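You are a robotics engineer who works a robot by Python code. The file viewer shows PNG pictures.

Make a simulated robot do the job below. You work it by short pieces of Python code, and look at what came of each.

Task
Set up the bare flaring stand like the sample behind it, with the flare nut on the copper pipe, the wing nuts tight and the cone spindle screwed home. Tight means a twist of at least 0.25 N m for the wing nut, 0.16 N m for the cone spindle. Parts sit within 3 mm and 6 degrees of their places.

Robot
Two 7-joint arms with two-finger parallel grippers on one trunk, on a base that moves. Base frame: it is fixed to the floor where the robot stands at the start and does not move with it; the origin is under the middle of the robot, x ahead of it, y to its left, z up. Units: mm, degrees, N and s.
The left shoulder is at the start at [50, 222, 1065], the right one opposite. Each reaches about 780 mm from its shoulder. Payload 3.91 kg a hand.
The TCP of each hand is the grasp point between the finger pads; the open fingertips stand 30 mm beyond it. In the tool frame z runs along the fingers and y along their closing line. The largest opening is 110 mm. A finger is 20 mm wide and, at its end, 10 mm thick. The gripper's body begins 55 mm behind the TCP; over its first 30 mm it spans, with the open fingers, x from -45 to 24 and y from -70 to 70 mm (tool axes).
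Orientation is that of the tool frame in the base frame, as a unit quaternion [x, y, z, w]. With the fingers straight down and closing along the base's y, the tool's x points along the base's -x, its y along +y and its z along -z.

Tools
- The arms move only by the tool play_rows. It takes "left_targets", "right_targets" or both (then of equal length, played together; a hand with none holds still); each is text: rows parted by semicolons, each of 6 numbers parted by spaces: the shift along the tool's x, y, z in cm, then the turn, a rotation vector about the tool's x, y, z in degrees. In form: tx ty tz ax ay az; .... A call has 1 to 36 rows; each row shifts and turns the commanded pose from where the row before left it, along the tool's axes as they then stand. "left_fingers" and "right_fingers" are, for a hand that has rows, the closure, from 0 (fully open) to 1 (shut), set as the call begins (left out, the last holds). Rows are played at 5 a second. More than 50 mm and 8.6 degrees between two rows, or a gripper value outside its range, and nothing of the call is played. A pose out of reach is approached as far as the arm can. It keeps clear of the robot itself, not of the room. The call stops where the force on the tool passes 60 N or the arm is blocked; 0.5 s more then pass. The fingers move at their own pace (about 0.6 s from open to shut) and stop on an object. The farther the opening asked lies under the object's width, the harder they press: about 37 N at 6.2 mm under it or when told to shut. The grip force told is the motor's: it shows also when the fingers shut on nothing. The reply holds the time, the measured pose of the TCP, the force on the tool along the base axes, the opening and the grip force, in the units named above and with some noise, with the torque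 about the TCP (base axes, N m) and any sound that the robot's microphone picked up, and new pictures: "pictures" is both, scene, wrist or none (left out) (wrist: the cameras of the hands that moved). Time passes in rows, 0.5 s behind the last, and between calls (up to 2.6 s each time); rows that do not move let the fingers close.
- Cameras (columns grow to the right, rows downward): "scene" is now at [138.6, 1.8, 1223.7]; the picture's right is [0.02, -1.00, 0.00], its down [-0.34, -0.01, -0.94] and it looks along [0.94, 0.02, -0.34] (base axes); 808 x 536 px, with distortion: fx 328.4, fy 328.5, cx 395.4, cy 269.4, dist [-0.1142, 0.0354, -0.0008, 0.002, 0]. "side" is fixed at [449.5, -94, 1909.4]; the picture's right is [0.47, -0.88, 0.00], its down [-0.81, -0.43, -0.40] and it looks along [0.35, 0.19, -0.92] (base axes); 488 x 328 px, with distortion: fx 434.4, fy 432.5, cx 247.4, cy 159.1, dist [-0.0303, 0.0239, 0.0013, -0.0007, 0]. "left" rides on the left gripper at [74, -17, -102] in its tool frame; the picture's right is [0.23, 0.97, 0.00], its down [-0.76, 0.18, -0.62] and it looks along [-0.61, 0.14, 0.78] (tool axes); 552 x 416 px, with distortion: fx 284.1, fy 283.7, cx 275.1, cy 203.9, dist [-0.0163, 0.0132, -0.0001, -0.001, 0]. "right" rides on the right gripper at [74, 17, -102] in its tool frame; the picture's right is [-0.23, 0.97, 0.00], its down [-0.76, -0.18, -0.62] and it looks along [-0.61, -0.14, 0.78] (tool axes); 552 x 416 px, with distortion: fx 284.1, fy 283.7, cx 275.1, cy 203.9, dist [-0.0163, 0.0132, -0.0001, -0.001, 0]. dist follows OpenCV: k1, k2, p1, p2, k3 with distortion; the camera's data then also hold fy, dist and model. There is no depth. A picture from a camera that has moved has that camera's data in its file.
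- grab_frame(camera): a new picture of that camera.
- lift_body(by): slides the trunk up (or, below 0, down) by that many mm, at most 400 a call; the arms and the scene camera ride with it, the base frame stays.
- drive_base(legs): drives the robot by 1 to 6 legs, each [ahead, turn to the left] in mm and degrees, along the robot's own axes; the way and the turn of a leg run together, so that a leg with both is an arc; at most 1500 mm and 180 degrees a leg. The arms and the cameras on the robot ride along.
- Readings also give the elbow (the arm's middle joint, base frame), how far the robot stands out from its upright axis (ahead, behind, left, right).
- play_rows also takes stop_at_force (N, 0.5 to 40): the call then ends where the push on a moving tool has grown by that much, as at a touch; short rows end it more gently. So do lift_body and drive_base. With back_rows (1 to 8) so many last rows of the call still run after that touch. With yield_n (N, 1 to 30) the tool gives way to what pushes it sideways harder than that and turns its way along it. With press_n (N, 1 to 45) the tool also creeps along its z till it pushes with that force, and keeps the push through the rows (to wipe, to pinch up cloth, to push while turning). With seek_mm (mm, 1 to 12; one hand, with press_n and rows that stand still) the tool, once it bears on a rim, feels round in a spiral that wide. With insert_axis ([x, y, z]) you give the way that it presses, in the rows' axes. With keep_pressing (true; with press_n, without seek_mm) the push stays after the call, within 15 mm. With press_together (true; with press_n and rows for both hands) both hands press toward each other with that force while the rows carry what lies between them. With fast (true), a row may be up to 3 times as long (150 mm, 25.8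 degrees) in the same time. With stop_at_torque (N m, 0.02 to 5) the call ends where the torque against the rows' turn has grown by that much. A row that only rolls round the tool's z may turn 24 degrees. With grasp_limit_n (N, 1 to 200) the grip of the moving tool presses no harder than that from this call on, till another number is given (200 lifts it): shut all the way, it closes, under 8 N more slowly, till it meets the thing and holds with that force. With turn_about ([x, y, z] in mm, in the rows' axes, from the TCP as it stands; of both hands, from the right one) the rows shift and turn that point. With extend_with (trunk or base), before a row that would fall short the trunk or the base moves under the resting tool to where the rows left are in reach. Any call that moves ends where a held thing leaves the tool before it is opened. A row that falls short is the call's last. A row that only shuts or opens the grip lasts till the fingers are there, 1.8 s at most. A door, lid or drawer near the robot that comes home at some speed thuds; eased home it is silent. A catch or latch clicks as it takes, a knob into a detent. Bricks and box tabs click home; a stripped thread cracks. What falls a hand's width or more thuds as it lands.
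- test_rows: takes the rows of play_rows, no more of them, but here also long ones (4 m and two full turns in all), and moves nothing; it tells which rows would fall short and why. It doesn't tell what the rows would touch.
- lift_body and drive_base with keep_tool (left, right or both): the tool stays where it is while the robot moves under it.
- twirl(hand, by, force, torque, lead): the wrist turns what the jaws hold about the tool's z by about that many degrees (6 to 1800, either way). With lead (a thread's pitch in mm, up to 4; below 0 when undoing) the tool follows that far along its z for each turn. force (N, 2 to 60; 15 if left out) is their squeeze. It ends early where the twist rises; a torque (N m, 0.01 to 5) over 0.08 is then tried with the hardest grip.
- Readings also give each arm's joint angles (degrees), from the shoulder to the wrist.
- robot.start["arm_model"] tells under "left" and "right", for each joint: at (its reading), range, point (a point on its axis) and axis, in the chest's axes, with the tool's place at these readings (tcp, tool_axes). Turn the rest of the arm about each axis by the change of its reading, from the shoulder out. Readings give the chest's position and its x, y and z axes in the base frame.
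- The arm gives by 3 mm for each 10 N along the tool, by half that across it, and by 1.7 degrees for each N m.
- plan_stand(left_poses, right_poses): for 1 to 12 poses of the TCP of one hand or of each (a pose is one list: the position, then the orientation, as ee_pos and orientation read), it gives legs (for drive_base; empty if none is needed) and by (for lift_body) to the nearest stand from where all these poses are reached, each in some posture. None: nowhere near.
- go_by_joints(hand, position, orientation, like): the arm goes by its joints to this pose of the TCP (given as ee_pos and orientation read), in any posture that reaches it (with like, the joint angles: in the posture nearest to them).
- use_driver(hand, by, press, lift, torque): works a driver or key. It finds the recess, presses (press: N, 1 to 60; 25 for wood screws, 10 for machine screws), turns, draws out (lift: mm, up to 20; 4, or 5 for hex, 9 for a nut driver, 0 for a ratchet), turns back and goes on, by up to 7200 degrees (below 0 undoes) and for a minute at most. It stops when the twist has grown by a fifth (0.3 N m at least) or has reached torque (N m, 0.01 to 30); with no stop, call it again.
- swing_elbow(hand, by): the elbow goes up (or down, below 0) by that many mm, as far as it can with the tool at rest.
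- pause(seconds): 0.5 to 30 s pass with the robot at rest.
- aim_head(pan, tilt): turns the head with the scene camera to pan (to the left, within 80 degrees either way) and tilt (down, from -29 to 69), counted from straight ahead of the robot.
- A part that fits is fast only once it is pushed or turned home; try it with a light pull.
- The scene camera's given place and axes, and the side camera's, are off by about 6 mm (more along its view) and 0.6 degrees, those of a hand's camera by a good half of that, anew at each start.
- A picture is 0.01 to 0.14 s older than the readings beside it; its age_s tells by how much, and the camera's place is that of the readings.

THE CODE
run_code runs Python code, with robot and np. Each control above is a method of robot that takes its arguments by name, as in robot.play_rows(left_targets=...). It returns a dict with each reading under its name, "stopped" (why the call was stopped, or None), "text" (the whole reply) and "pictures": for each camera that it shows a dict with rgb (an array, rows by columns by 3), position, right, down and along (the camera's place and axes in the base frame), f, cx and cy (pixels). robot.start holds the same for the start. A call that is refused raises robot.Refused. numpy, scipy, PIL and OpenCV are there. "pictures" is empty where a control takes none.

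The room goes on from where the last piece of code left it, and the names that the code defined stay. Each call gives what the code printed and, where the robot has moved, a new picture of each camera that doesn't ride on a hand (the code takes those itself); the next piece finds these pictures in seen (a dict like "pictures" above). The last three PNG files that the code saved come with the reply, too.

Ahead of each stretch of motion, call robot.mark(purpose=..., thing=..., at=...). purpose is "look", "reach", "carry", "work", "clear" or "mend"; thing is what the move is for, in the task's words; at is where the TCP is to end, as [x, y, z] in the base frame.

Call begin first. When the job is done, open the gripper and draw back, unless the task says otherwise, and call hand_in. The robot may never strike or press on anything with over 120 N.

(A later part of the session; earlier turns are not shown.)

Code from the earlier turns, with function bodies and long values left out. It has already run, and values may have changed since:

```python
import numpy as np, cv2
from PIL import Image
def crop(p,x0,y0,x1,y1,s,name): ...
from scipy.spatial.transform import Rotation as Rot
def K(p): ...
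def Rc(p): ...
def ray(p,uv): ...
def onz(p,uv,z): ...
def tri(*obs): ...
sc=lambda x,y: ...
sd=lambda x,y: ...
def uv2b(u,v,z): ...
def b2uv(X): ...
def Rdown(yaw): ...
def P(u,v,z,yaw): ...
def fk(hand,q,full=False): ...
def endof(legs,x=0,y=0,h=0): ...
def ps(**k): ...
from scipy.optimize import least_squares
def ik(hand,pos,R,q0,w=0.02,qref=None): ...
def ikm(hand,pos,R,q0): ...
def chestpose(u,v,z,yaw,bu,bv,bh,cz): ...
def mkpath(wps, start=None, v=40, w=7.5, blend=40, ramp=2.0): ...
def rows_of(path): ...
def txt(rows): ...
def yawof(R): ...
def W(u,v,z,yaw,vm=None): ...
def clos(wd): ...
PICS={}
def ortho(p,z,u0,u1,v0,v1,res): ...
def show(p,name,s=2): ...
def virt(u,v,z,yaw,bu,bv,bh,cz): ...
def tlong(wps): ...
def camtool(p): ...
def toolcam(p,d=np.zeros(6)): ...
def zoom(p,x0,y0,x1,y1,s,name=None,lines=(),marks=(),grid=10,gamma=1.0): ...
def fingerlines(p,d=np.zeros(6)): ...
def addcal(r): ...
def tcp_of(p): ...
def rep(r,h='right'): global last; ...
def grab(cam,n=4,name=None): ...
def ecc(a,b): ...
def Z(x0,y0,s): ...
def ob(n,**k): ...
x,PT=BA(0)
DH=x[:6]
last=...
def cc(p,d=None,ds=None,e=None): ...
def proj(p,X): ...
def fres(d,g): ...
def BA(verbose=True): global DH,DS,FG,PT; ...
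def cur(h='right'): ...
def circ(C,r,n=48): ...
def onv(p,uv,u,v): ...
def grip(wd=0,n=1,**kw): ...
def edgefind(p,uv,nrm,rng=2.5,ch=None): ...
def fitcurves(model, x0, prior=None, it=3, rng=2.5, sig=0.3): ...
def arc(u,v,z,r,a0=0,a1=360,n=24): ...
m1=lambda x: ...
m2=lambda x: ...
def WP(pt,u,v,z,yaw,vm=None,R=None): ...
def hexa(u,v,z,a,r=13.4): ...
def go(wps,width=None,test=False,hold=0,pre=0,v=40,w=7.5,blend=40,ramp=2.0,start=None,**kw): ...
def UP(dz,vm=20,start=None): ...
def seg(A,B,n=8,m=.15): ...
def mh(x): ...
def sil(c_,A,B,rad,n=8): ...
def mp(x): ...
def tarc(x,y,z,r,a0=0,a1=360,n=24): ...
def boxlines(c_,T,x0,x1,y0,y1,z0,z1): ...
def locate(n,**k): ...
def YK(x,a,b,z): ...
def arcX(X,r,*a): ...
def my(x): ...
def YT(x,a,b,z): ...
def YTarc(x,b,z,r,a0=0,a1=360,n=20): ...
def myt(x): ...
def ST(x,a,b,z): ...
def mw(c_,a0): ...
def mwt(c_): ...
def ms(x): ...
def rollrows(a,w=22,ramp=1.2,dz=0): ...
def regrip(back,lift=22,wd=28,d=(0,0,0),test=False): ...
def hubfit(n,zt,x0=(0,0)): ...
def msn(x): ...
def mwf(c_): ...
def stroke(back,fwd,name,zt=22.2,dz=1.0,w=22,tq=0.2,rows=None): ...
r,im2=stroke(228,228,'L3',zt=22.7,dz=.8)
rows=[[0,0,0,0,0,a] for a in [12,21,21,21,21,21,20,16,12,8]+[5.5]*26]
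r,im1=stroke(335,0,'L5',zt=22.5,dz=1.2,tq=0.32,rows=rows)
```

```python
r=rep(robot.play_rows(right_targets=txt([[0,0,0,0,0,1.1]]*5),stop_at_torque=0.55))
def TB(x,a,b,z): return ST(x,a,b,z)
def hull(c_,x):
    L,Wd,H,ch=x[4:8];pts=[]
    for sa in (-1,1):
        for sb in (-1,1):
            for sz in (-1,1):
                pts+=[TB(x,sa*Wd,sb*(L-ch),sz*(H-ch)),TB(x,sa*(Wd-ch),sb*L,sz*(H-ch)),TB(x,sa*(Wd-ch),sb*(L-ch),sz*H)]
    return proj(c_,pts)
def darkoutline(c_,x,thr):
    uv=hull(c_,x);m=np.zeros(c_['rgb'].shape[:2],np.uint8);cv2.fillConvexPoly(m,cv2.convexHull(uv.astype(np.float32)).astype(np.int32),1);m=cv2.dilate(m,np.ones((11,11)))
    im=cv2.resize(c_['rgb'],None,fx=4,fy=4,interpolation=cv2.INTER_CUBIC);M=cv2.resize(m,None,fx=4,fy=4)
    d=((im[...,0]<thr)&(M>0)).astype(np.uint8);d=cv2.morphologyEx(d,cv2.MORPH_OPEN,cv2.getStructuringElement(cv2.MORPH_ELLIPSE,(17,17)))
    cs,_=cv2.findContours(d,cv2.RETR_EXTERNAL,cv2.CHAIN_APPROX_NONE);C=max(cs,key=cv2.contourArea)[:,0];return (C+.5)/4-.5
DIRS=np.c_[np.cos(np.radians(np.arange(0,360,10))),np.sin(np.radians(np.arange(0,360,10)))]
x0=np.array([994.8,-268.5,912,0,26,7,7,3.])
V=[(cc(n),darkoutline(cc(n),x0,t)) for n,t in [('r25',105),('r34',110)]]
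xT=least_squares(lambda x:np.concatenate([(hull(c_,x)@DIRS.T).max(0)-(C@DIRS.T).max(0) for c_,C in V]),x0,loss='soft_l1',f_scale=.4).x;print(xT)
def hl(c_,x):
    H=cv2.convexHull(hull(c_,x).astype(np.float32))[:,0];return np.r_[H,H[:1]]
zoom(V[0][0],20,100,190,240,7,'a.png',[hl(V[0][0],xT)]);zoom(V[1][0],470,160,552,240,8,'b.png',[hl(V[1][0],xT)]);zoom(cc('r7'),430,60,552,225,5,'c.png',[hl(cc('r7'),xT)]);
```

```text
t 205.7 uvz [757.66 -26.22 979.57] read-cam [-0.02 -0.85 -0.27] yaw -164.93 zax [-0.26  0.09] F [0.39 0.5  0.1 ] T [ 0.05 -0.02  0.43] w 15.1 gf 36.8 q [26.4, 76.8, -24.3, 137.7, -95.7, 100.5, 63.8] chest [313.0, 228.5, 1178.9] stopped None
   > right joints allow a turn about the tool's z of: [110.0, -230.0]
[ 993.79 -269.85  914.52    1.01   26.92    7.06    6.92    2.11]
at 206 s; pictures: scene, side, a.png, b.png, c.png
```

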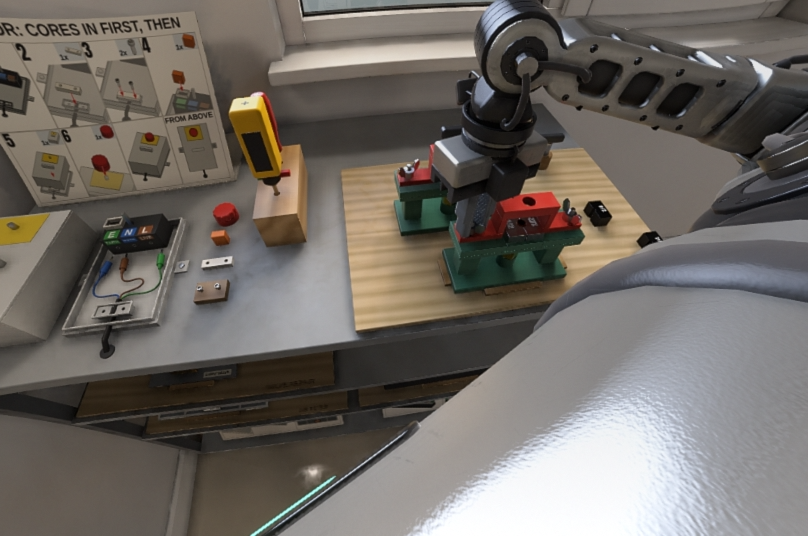

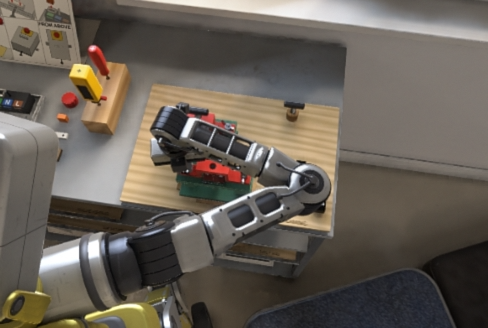

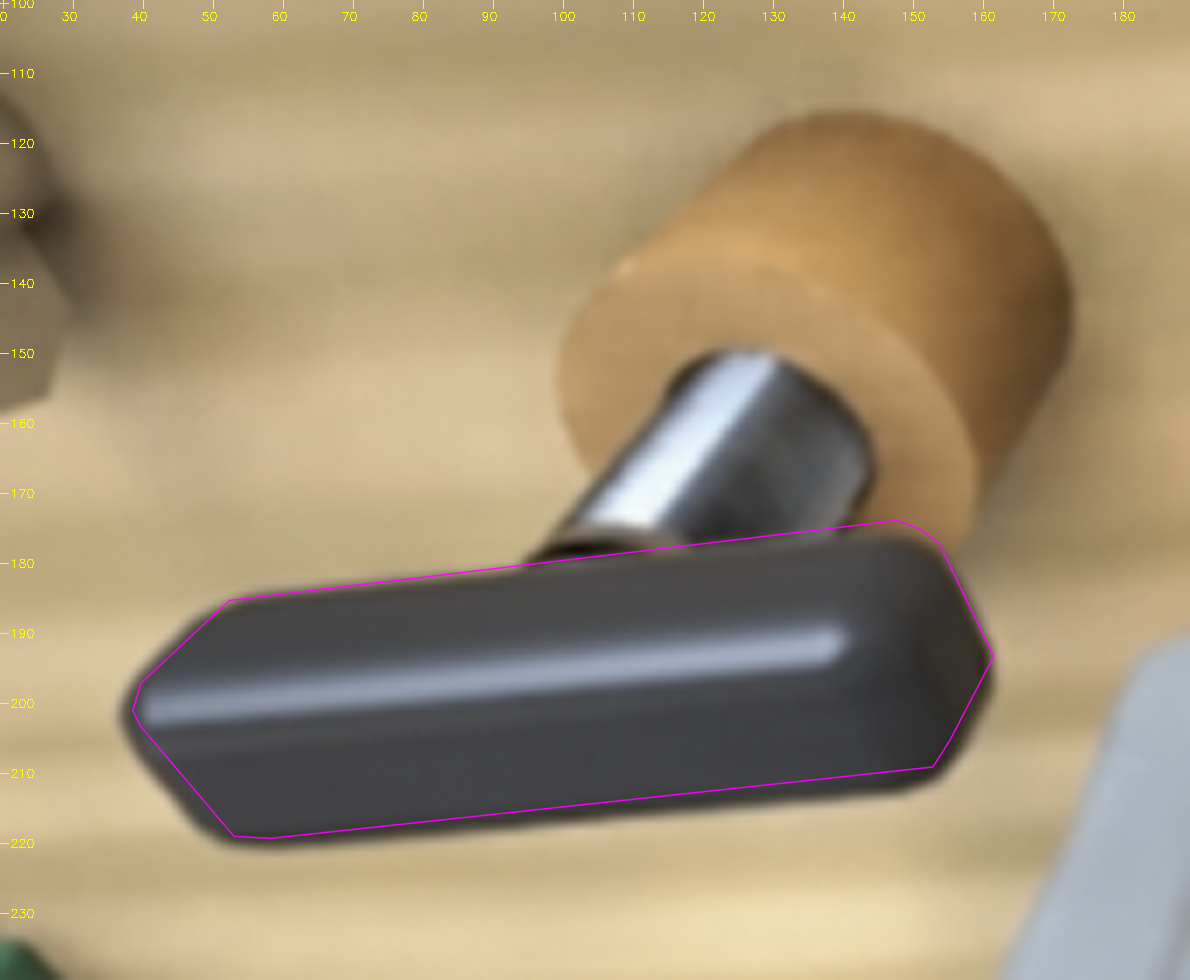

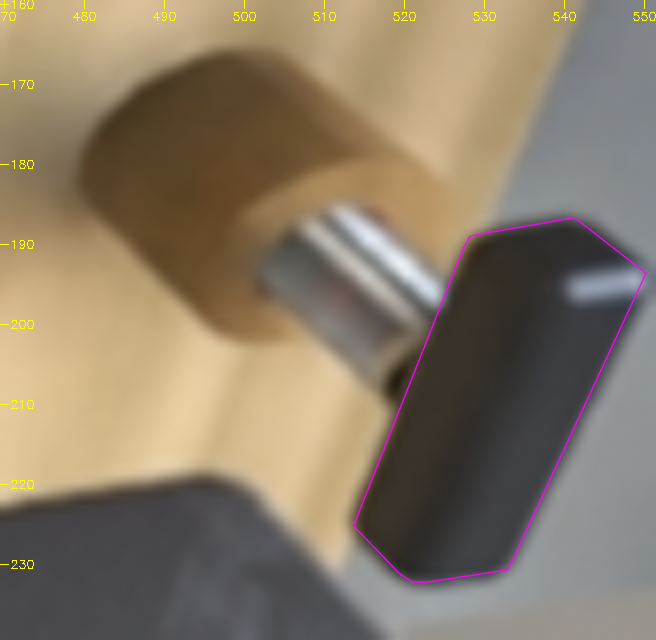

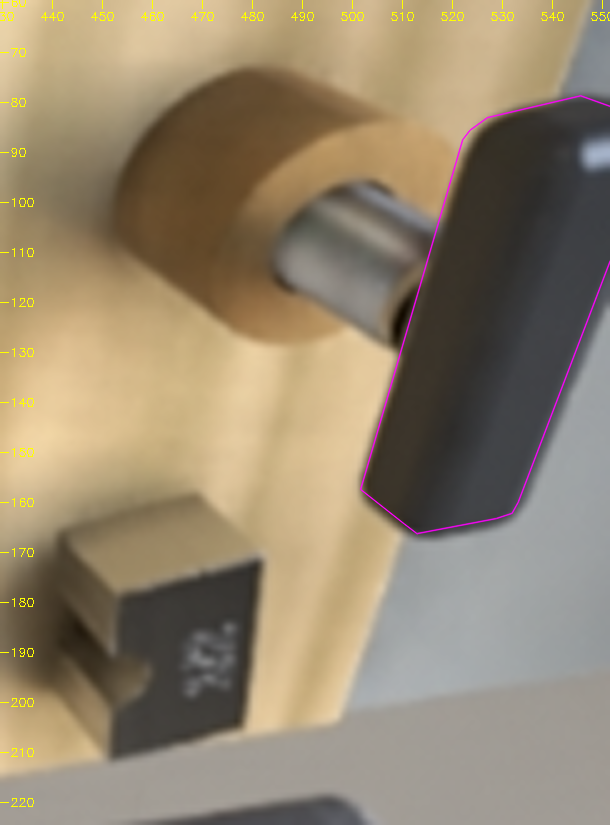

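```python
p=grab('scene',4,'s28');show(p,'a.png',2)
p=grab('side',6,'d28');show(p,'b.png',3)
p=grab('right',4,'r62');show(p,'c.png',2)
print(tlong([UP(32),W(790,-110,1070,-140),W(950,-250,1040,-100),W(993.5,-269.7,965,-91),W(993.5,-269.7,925,-91)]))
print(last['text'])
```

```text
every row is in reach
clock: 205.7
left_ee_pos: [449.8, 707.6, 1268.4]
left_orientation: [-0.385, 0.923, 0.0, 0.0]
left_wrist_force: [-0.2, 0.9, -0.5]
left_ft_torque: [0.0, 0.01, 0.0]
left_grip_width: 109.9
left_grip_force: 0.1
left_joint angles: [128.9, 40.8, -94.5, 79.1, -63.6, 115.6, -136.8]
left_elbow: [194.0, 679.8, 1325.8]
right_ee_pos: [724.4, 223.6, 979.3]
right_orientation: [0.956, 0.295, -0.003, -0.001]
right_wrist_force: [0.2, 0.6, 0.1]
right_ft_torque: [0.05, 0.0, 0.43]
right_grip_width: 15.1
right_grip_force: 36.8
right_joint angles: [26.4, 76.8, -24.3, 137.7, -95.7, 100.5, 63.8]
right_elbow: [746.0, -62.4, 1117.3]
right joints allow a turn about the tool's z of: [110.0, -230.0]
trunk travel left (down, up): [-420.0, 62.0]
robot x, y, heading: [314.8, 229.6, 45.4]
stands out: [484.0, 293.0, 466.0, 579.0]
chest position: [313.0, 228.5, 1178.9]
chest axes: [[0.705, 0.7092, 0.0], [-0.7092, 0.705, 0.0], [0.0001, 0.0, 1.0]]
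head pan, tilt: [-35.0, 54.9]
stops so far: 1
at 206 s; pictures: scene, side, a.png, b.png, c.png
```

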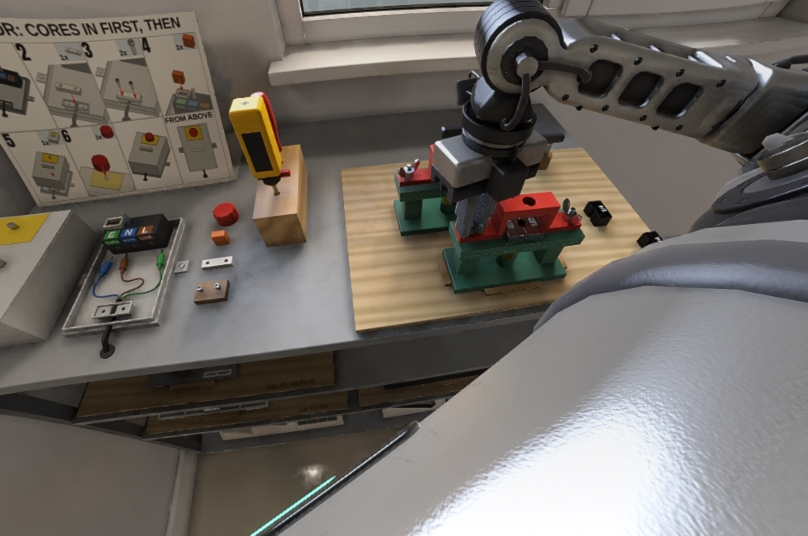

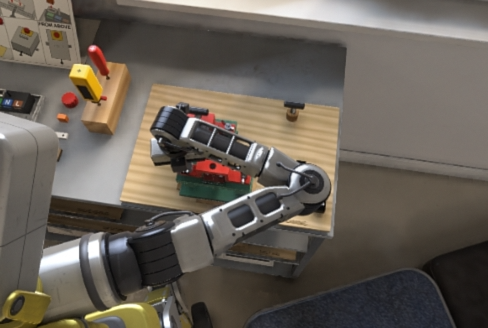

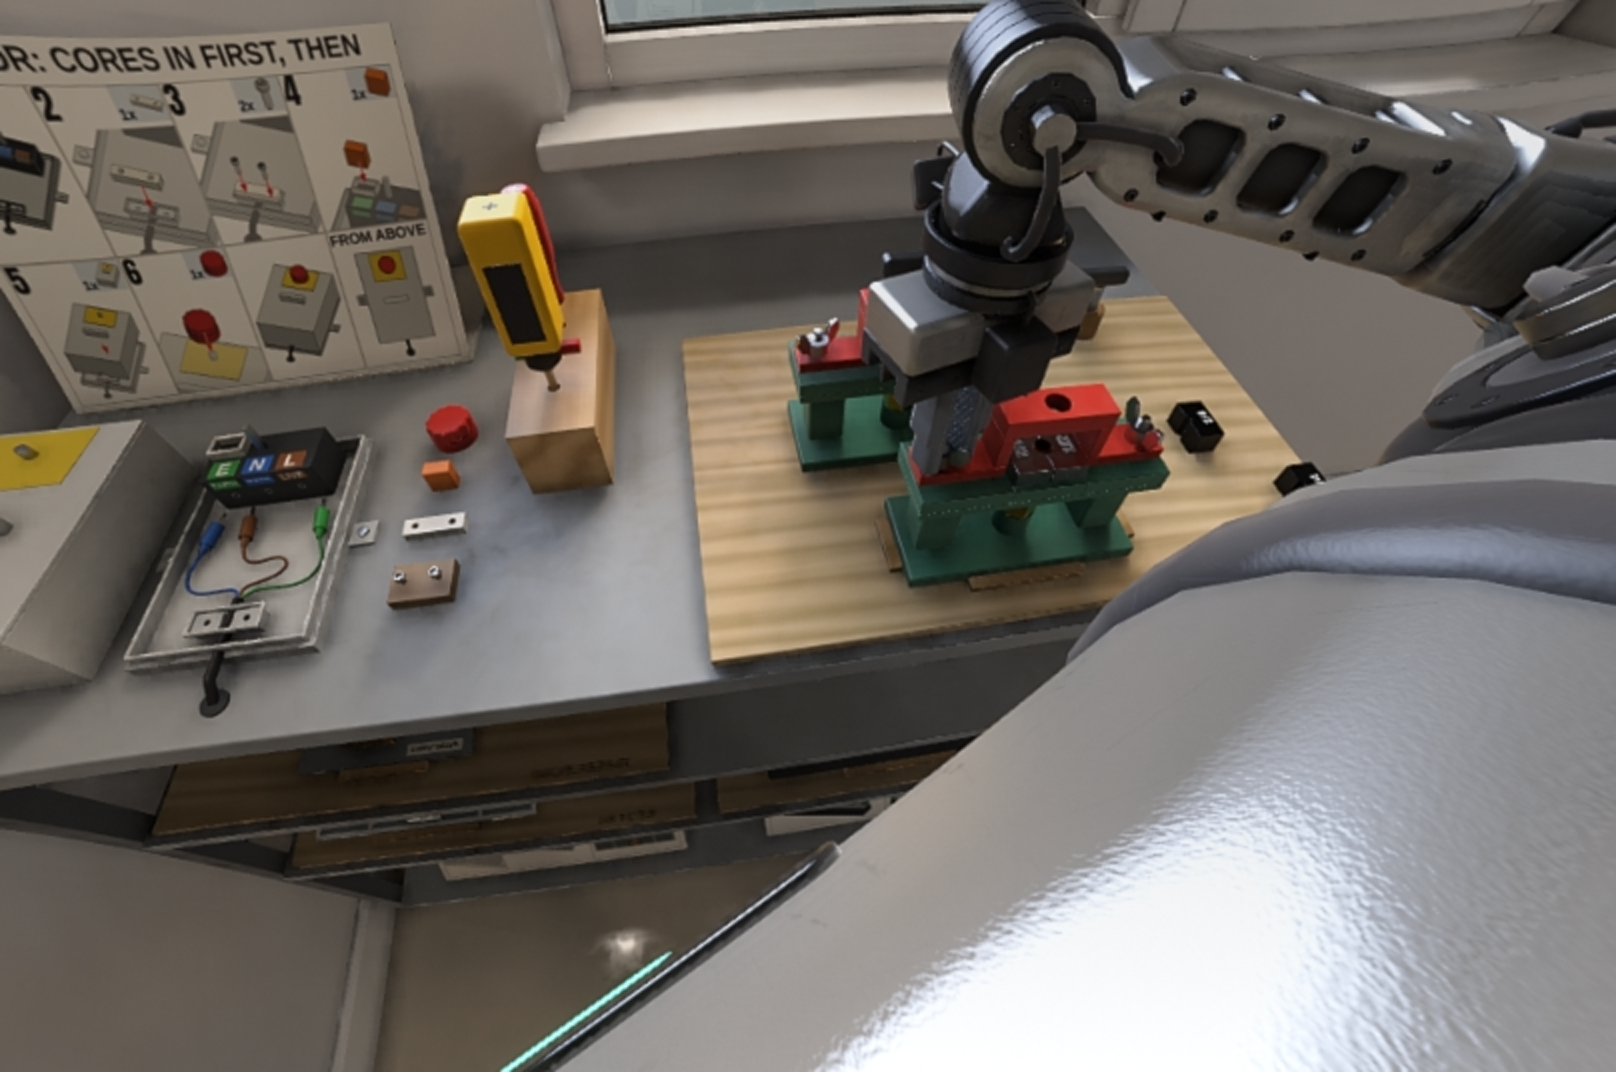

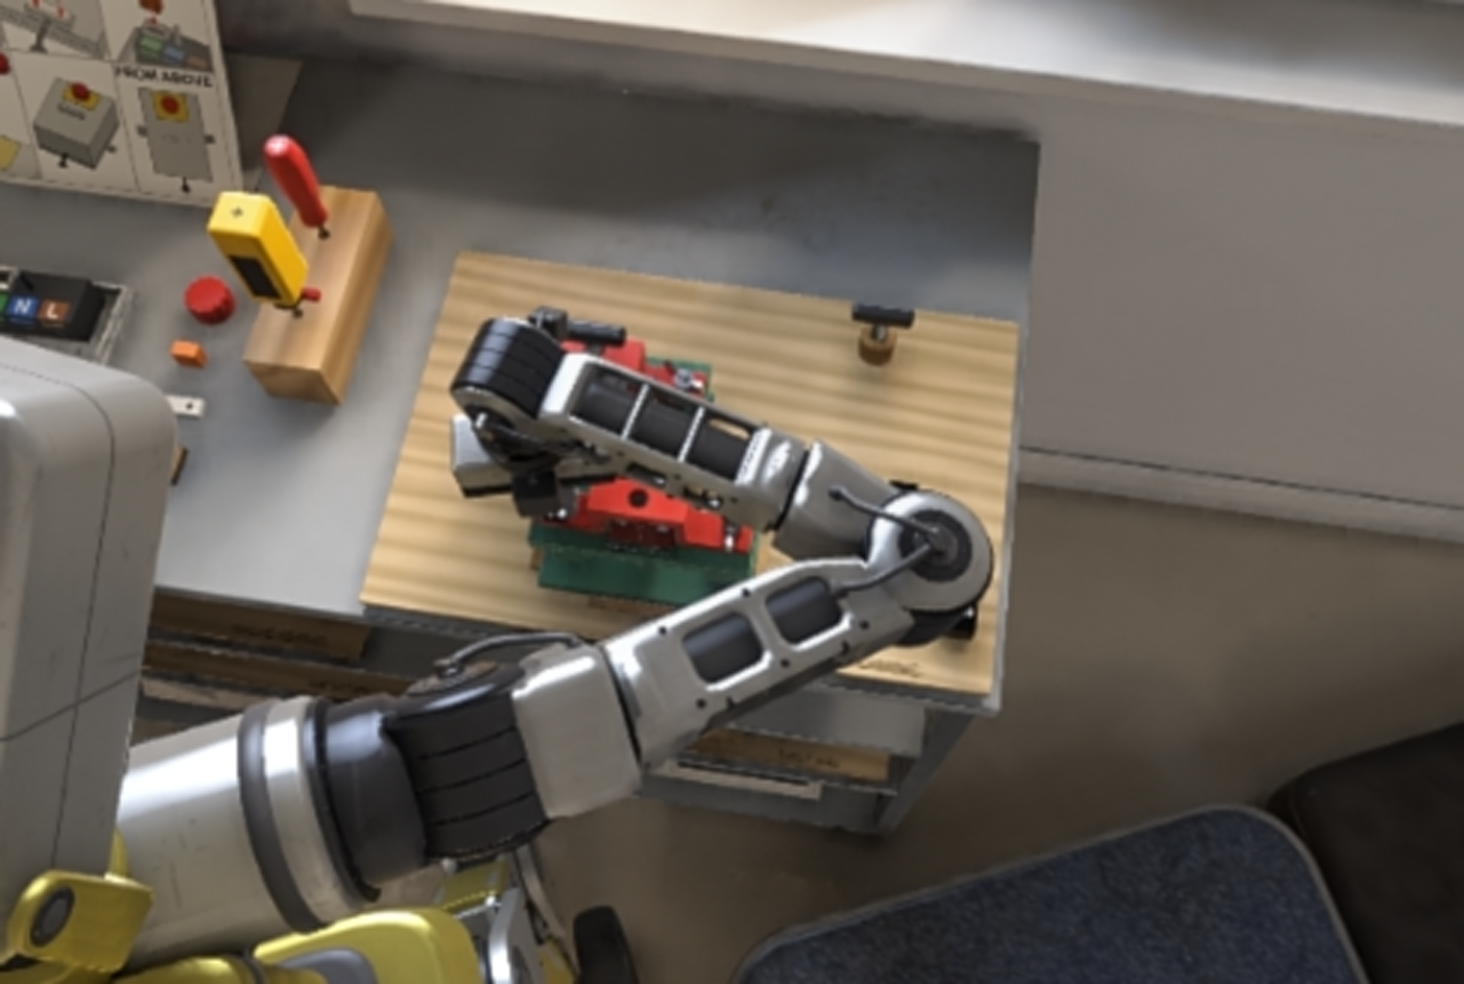

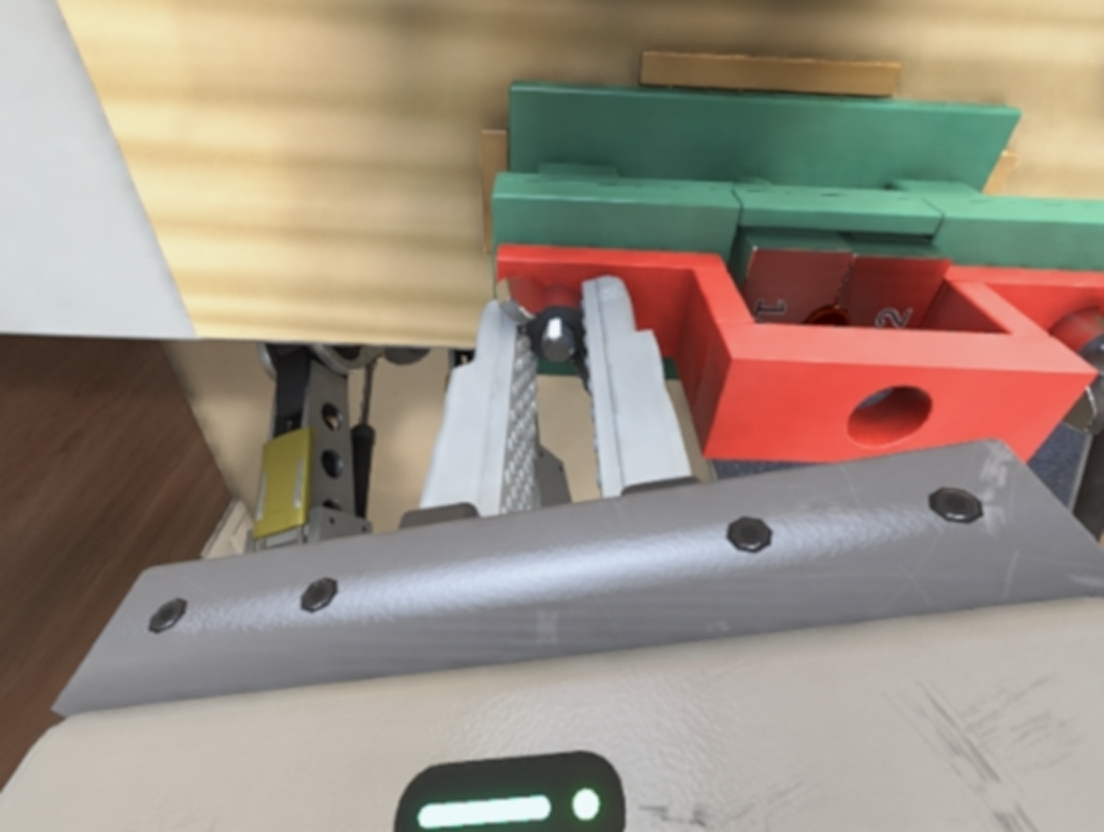

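```python
P_,R_=cur()
robot.mark(purpose='clear',thing='wing nut',at=list(P_+[0,0,34]))
r=go([UP(34)],width=28,pre=1)
assert r['stopped'] is None
robot.mark(purpose='reach',thing='cone spindle',at=list(uv2b(993.5,-269.7,925)))
wps=[W(759,-30,1052,-162),W(795,-130,1058,-138),W(975,-262,1025,-95),W(993.5,-269.7,966,-91)]
t=go(wps,test=True)
assert 'every row' in t['text']
r=go(wps)
p=grab('right',6,'r63');show(p,'c.png',2)
c=cc('r63');print(proj(c,[uv2b(993.5,-269.7,914.5)]))
zoom(p,220,60,340,190,8,'b.png',lines=[hl(c,xT)],gamma=.7);
p=grab('scene',6,'s29');c=cc('s29');q=proj(c,[uv2b(993.5,-269.7,914.5)])[0].astype(int)
zoom(p,q[0]-50,q[1]-50,q[0]+50,q[1]+50,9,'a.png',lines=[hl(c,xT)],gamma=.7);
```

```text
t 207.2 uvz [ 759.34  -26.47 1014.13] read-cam [ 0.44  0.36 -0.73] yaw -165.79 zax [-0.16  0.05] F [-0.2  -0.57  0.4 ] T [0.02 0.   0.01] w 28.3 gf 0.1 q [35.9, 77.0, -25.5, 137.3, -88.8, 105.2, 66.0] chest [313.0, 228.6, 1178.6] stopped None
   > right joints allow a turn about the tool's z of: [100.0, -230.0]
14 every row is in reach
t 210.4 uvz [ 991.68 -269.41  963.04] read-cam [ 0.03 -0.76  0.26] yaw -91.19 zax [0.06 0.07] F [ 1.04 -0.36 -0.2 ] T [ 0.02 -0.02  0.02] w 28.3 gf 0.1 q [43.9, 74.1, -30.7, 62.2, -106.8, 97.0, -81.9] chest [313.0, 228.6, 1178.4] stopped None
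   > right joints allow a turn about the tool's z of: [270.0, -90.0]
[[281.84 144.58]]
at 210 s; pictures: scene, side, c.png, b.png, a.png
```

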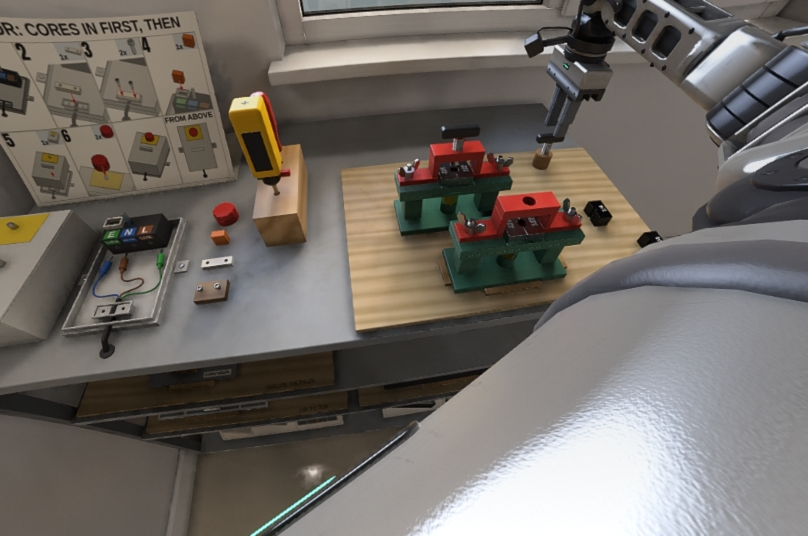

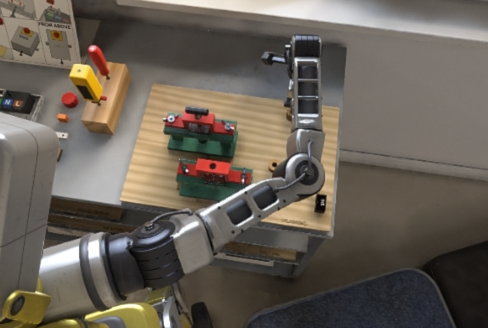

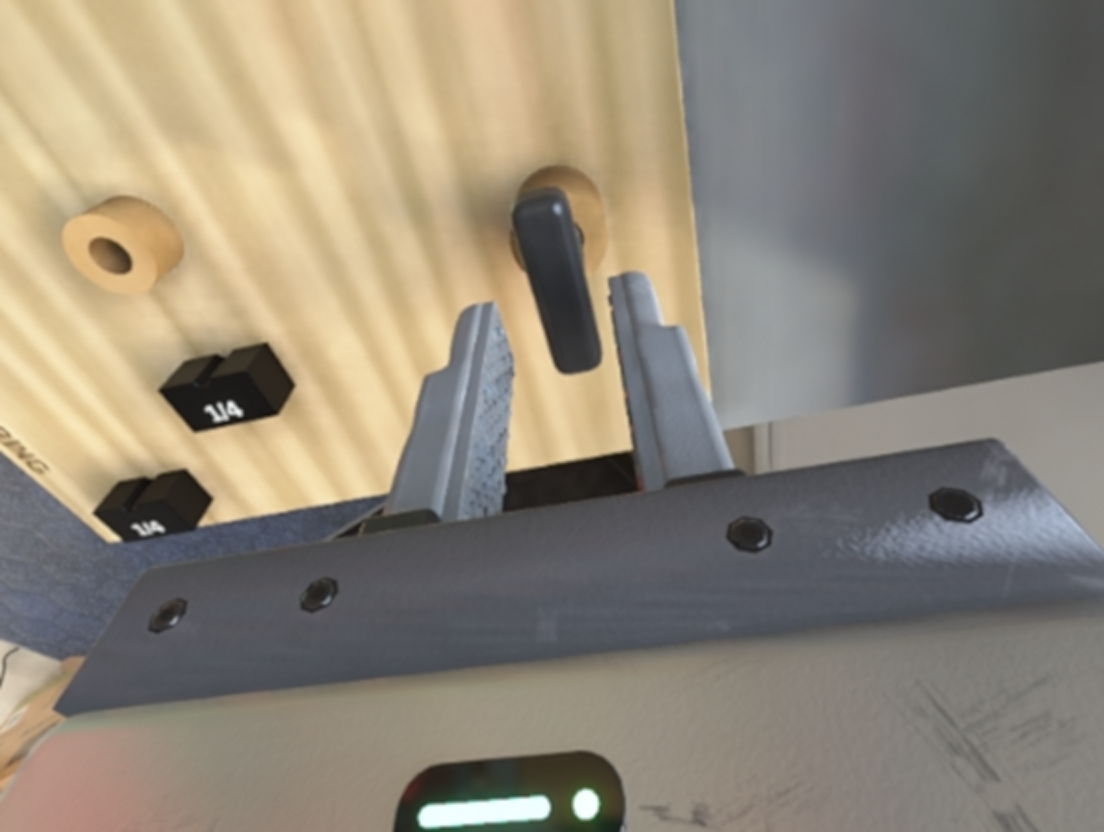

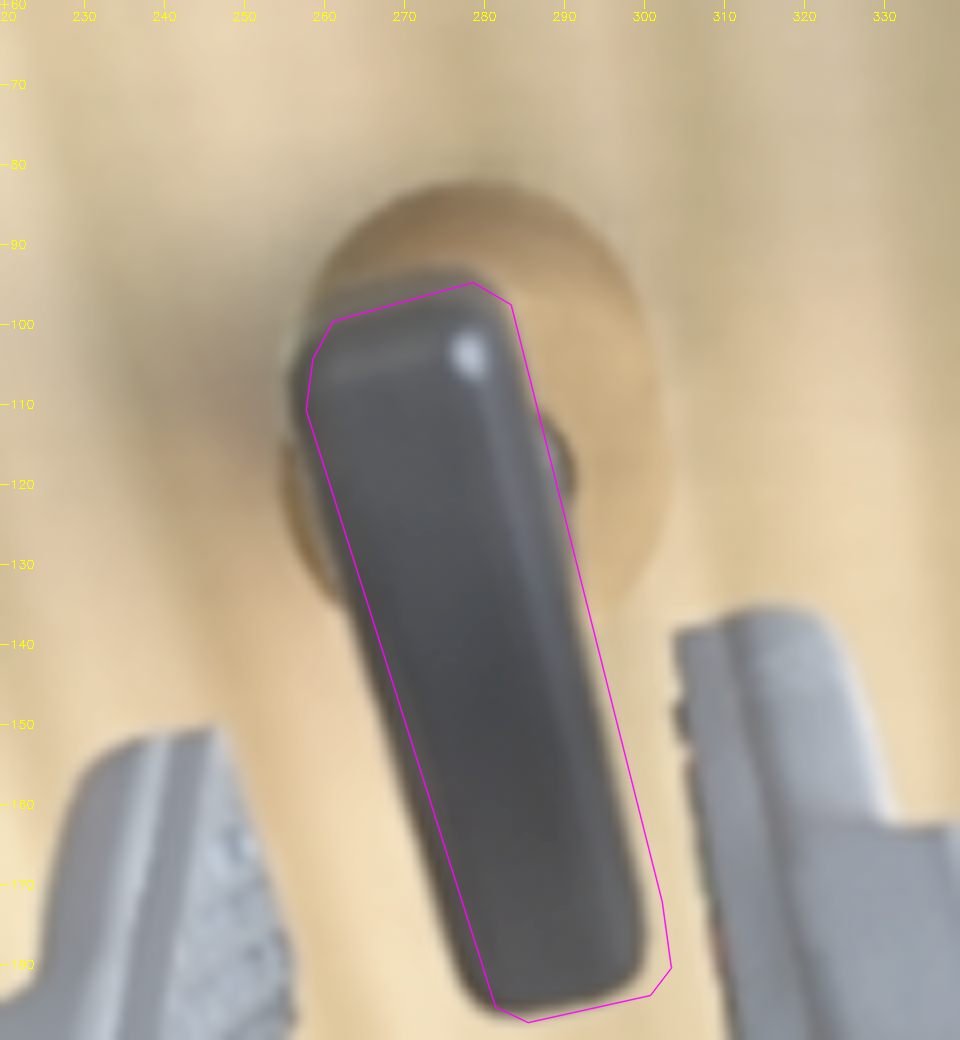

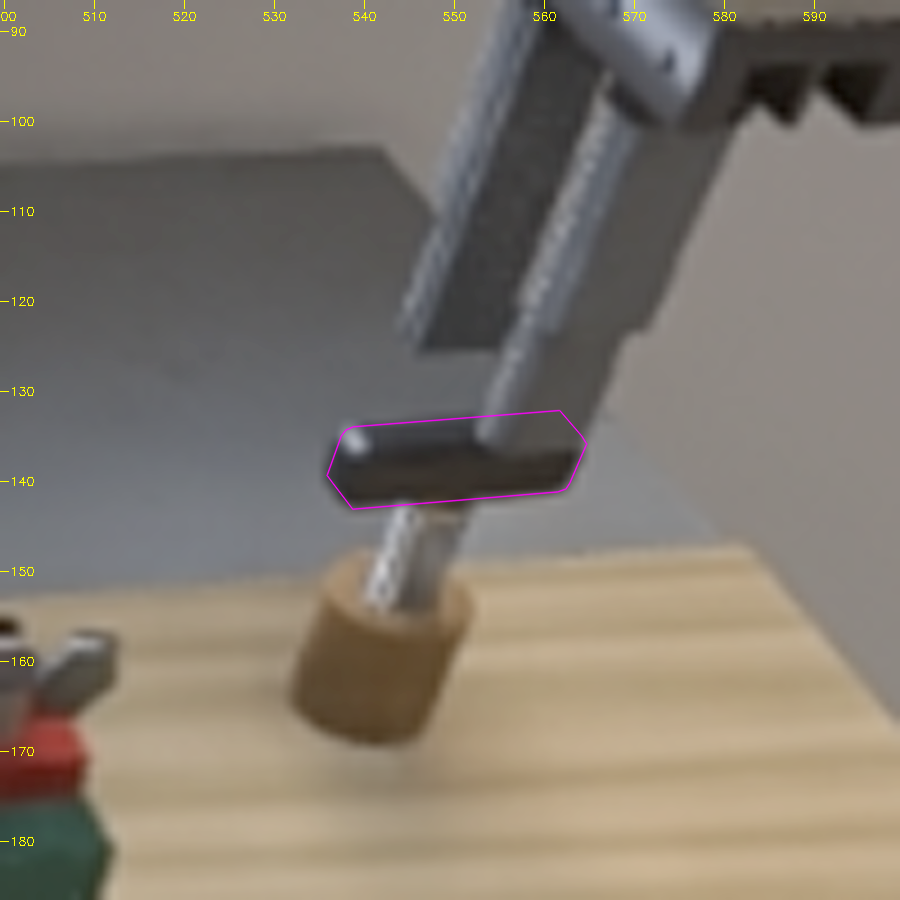

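```python
print(xT)
SPH=np.array([[np.cos(a)*np.cos(b),np.sin(a)*np.cos(b),np.sin(b)] for a in np.radians(np.arange(0,360,12)) for b in np.radians(np.arange(-84,85,12))])
def rbox(x):
    # tool frame: x=[cx,cy,cz,yaw,L,W,H,r,pitch]
    L,Wd,H,r_=x[4:8]
    C=np.array([[a*(L-r_),b*(Wd-r_),c_*(H-r_)] for a in(-1,1) for b in(-1,1) for c_ in(-1,1)])
    Q=(C[:,None]+r_*SPH[None]).reshape(-1,3)
    return Rot.from_euler('yz',[x[8] if len(x)>8 else 0,x[3]],degrees=True).apply(Q)+x[:3]
def routline(c_,x,n=90):
    H=cv2.convexHull(proj(c_,rbox(x)).astype(np.float32))[:,0].astype(float);H=np.r_[H,H[:1]]
    s=np.r_[0,np.cumsum(np.linalg.norm(np.diff(H,axis=0),axis=1))];t=np.linspace(0,s[-1],n,endpoint=False)
    return np.c_[np.interp(t,s,H[:,0]),np.interp(t,s,H[:,1])]
def tfit(name,x0,prior,it=4,mask=None,rng=3.5):
    c_=toolcam(PICS[name],DH);x=np.array(x0,float);x0=x.copy()
    for k in range(it):
        uv=routline(c_,x);tg=np.roll(uv,-1,0)-np.roll(uv,1,0);tg/=np.linalg.norm(tg,axis=1)[:,None];n_=np.c_[tg[:,1],-tg[:,0]]
        if ((uv-uv.mean(0))*n_).sum()<0: n_=-n_
        e,ok,g=edgefind(c_,uv,n_,rng if k==0 else 1.5);ok=ok&(g>3)
        if mask is not None: ok=ok&mask(uv)
        def f(y):
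            P=proj(c_,rbox(y));return np.r_[((P@n_.T).max(0)-(e*n_).sum(1))*ok/.3,(y-x0)/np.array(prior)]
        s=least_squares(f,x,loss='soft_l1');x=s.x
    tfit.info=(np.sqrt(np.mean(s.fun**2))*.3,ok.mean());o=routline(c_,x)
    return x,np.r_[o,o[:1]]
P_,R_=cc('r63')['T'];c0=R_.inv().apply(uv2b(*xT[:3])-P_);print(c0)
for pr in ([5,5,.05,5,.5,.5,.3,1,.01],[5,5,3,5,.02,.02,.02,1,.01],[5,5,1,5,.02,.3,.02,1,2]):
    x,o=tfit('r63',[*c0,0,27,7,7,3,0],pr);print(x,tfit.info,b2uv(P_+R_.apply(x[:3])))
zoom(PICS['r63'],230,70,330,195,8,'b.png',lines=[o],gamma=.7);
```

```text
[ 993.79 -269.85  914.52    1.01   26.92    7.06    6.92    2.11]
[-0.46  2.06 48.52]
[ 0.79  0.75 48.52 -0.91 27.63  7.69  8.32  4.85 -0.  ] (np.float64(0.2700653884570736), np.float64(0.9222222222222223)) [ 992.51 -268.57  914.52]
[ 3.03  1.15 43.77 -0.62 27.    7.08  7.    3.88  0.  ] (np.float64(0.3837388663589188), np.float64(0.9666666666666667)) [ 992.94 -266.35  919.28]
[ 3.61  1.31 42.4  -0.79 27.    7.46  7.    4.65  0.05] (np.float64(0.31166435621415917), np.float64(0.9222222222222223)) [ 993.11 -265.77  920.64]
at 210 s; pictures: b.png
```

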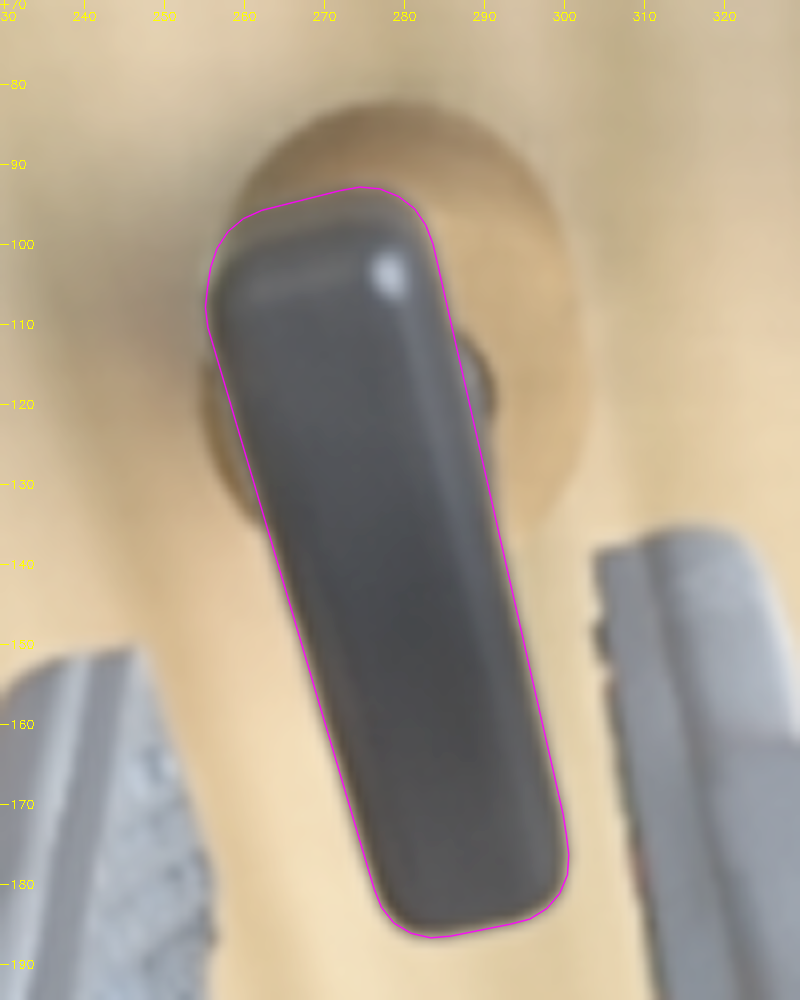

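```python
c=cc('r63');cs=cc('s29')
def mh(x):
    u,v,z,R1=x[:4]
    return [(c,arc(u,v,851,R1,55,150,14)),(c,arc(u,v,z,R1,-45,10,10)),(c,arc(u,v,z,R1,205,235,6)),(c,arc(u,v,z,R1,25,65,8))]
x=fitcurves(mh,[993,-269,881,17.5],prior=[5,5,4,3]);print(x,fitcurves.info)
zoom(PICS['r63'],240,70,320,150,10,'b.png',lines=[proj(c,X) for _,X in mh(x)]+[proj(c,arc(x[0],x[1],x[2],8.5))]);
print(PT.get('hold'))
P_,R_=c['T']
# handle outline in the scene picture for several depths along the hand camera's ray
ims=[]
for zz in (48.5,46.5,50.5):
    xx,o=tfit('r63',[c0[0],c0[1],zz,0,27,7,7,3,0],[5,5,.02,5,3,3,.3,1,.01]);print(xx,b2uv(P_+R_.apply(xx[:3])))
    H=cv2.convexHull(proj(cs,P_+R_.apply(rbox(xx))).astype(np.float32))[:,0]
    ims.append(zoom(cs,525,120,575,175,9,lines=[np.r_[H,H[:1]],proj(cs,arc(x[0],x[1],x[2],x[3])),proj(cs,arc(x[0],x[1],851,x[3]))],gamma=.7))
Image.fromarray(np.hstack(ims)).save('a.png')
```

```text
[ 992.47 -268.42  880.37   16.6 ] (0.26, [1.0, 1.0, 0.5, 0.5])
[865.45  48.87 870.93]
[ 0.59  0.71 48.5  -0.65 28.17  7.74  7.34  4.95 -0.  ] [ 992.46 -268.78  914.54]
[ 0.61  0.88 46.5  -0.79 27.    7.75  6.44  4.4   0.  ] [ 992.63 -268.76  916.54]
[-0.25  0.55 50.5  -0.89 28.17  7.82  8.12  4.97  0.  ] [ 992.28 -269.61  912.54]
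at 210 s; pictures: b.png, a.png
```

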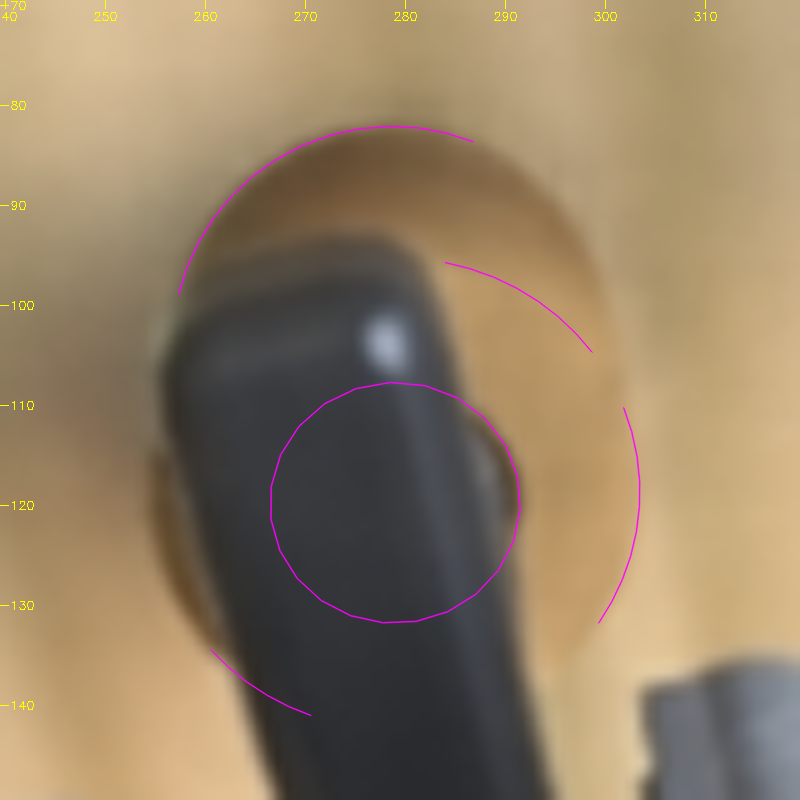

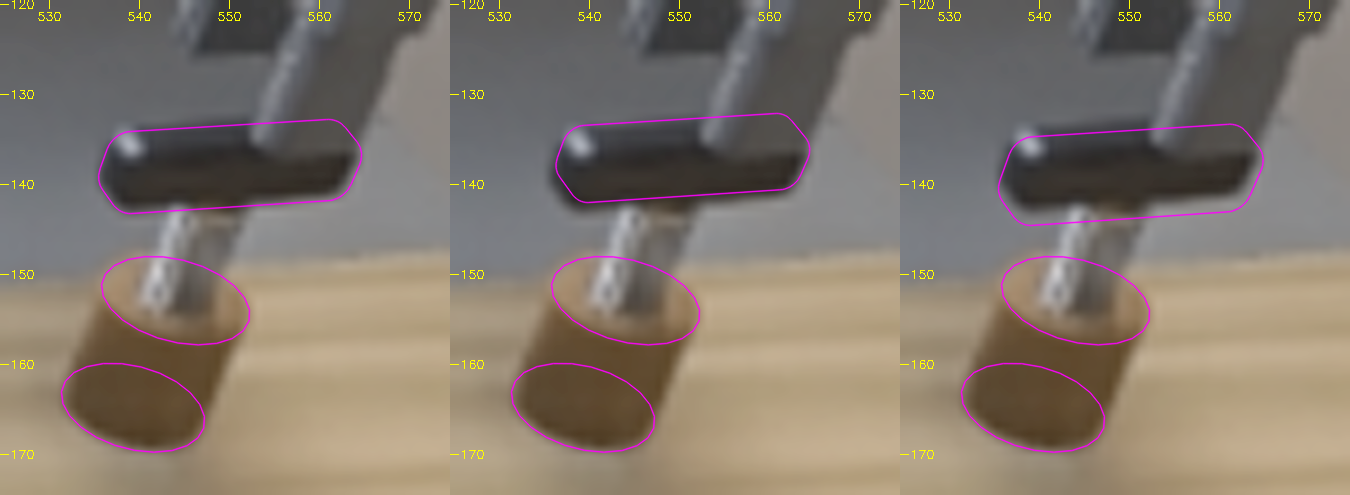

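```python
r=go([W(992.5,-268.6,931.5,-90.4,14)],start=cc('r63')['T'],stop_at_force=6)
p=grab('right',6,'r64');P_,R_=cc('r64')['T'];c1=R_.inv().apply(uv2b(992.5,-268.6,914.6)-P_);print(c1)
for pr in ([5,5,.02,5,3,3,.3,1,.01],[5,5,3,5,.02,.1,.1,.3,.01]):
    x,o=tfit('r64',[*c1,0,28,7.7,7.5,4.9,0],pr);print(x,tfit.info)
zoom(PICS['r64'],230,100,340,230,8,'b.png',lines=[o],gamma=.7);
```

```text
t 212.0 uvz [ 993.94 -270.63  931.62] read-cam [-0.77  0.38 -0.32] yaw -90.22 zax [-0.09  0.04] F [ 0.38 -0.13 -0.1 ] T [-0.01  0.06  0.01] w 28.3 gf 0.0 q [40.7, 72.9, -31.6, 60.6, -106.3, 92.5, -83.4] chest [313.0, 228.6, 1178.4] stopped None
   > right joints allow a turn about the tool's z of: [260.0, -90.0]
[ 2.01 -1.42 17.03]
[ 1.03 -0.32 17.03  0.19 27.7   7.73  8.    4.76  0.  ] (np.float64(0.3092015930054731), np.float64(0.9333333333333333))
[ 0.96 -0.34 16.94  0.25 28.    7.76  7.55  4.83  0.  ] (np.float64(0.33289133663810855), np.float64(0.9333333333333333))
at 212 s; pictures: scene, side, b.png
```

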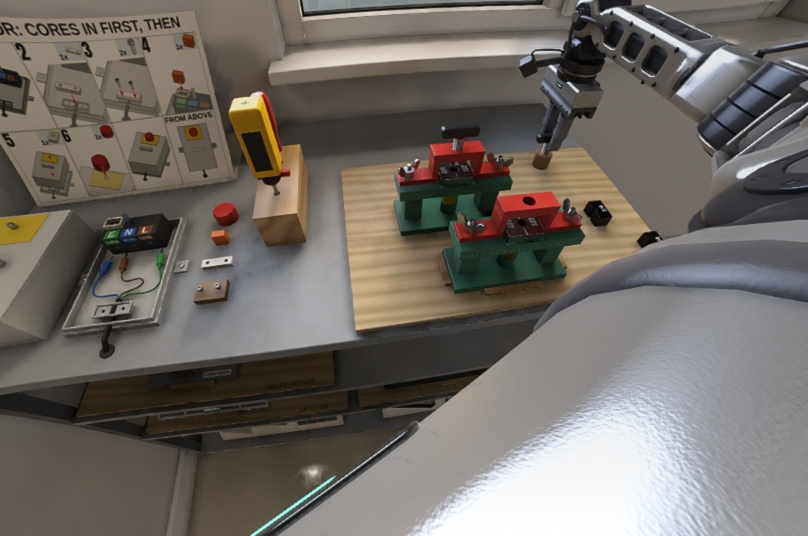

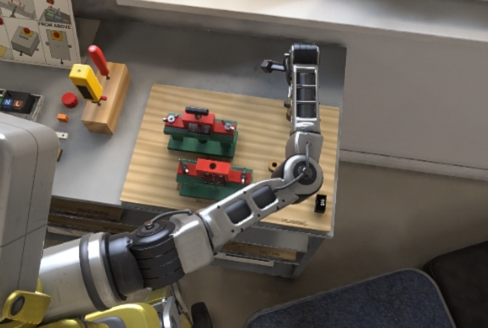

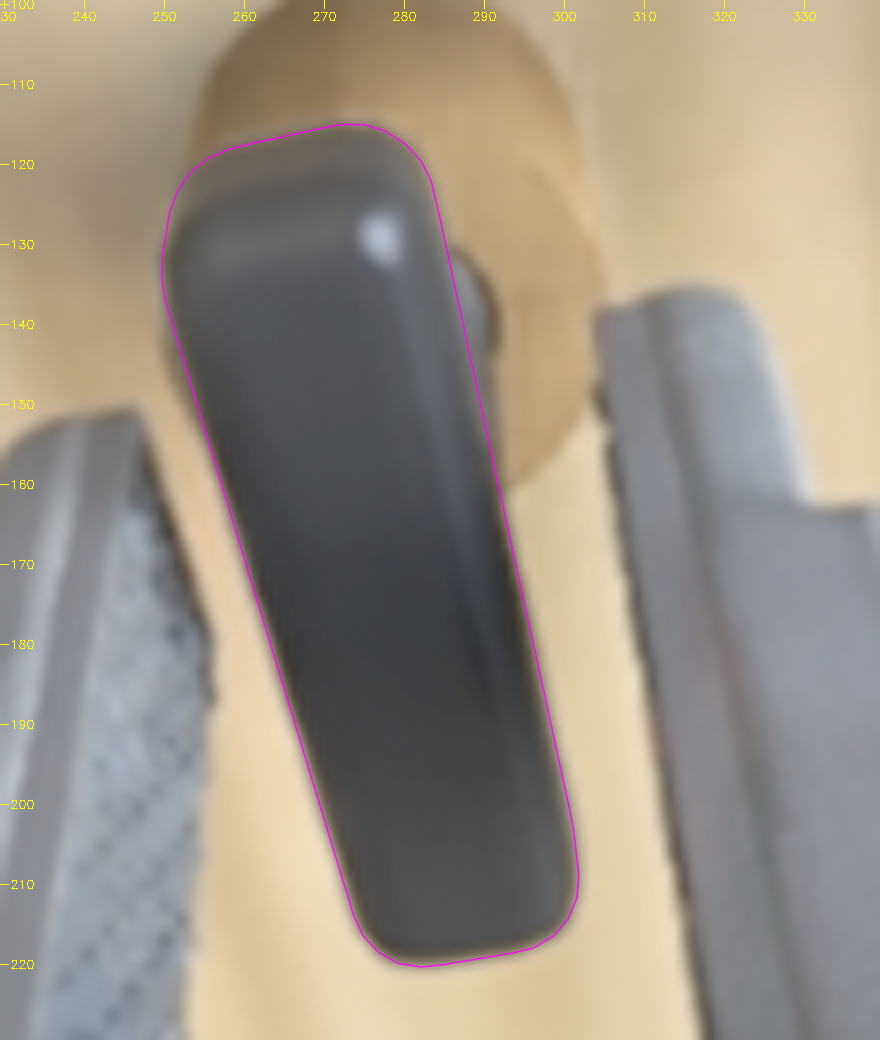

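```python
r=rep(robot.play_rows(right_targets=txt([[0.10,-0.02,0,0,0,0]]),right_fingers=1))
p=grab('right',6,'r65');P_,R_=cc('r65')['T']
for pr in ([5,5,.02,5,3,3,.3,1,.01],[5,5,3,5,.02,.1,.1,.3,.01]):
    x,o=tfit('r65',[0,0,17,0,28,7.7,7.5,4.9,0],pr);print(x,tfit.info)
zoom(PICS['r65'],230,100,340,230,8,'b.png',lines=[o],gamma=.7);
for yw in (30,45,55):
    print(yw,tlong([UP(45),W(975,-258,1050,-70),W(880,-190,1085,-10),W(759.4,-97.6,1085,yw),W(759.4,-97.6,1045,yw)]))
```

```text
t 212.7 uvz [ 993.15 -268.8   931.52] read-cam [0.16 0.51 0.18] yaw -90.20 zax [-0.05  0.03] F [ 0.6  -0.42 -0.1 ] T [-0.05 -0.02 -0.01] w 15.2 gf 36.8 q [40.8, 72.8, -31.6, 60.8, -106.4, 92.7, -83.2] chest [313.0, 228.5, 1178.4] stopped None
   > right joints allow a turn about the tool's z of: [260.0, -90.0]
[ 1.2  -0.05 17.    0.22 27.7   7.7   7.78  4.73  0.  ] (np.float64(0.38428196561947664), np.float64(0.8444444444444444))
[ 0.89 -0.11 17.36  0.25 28.    7.76  7.54  4.83  0.  ] (np.float64(0.39477402066752565), np.float64(0.8444444444444444))
30 every row is in reach
45 every row is in reach
55 every row is in reach
at 213 s; pictures: scene, side, b.png
```

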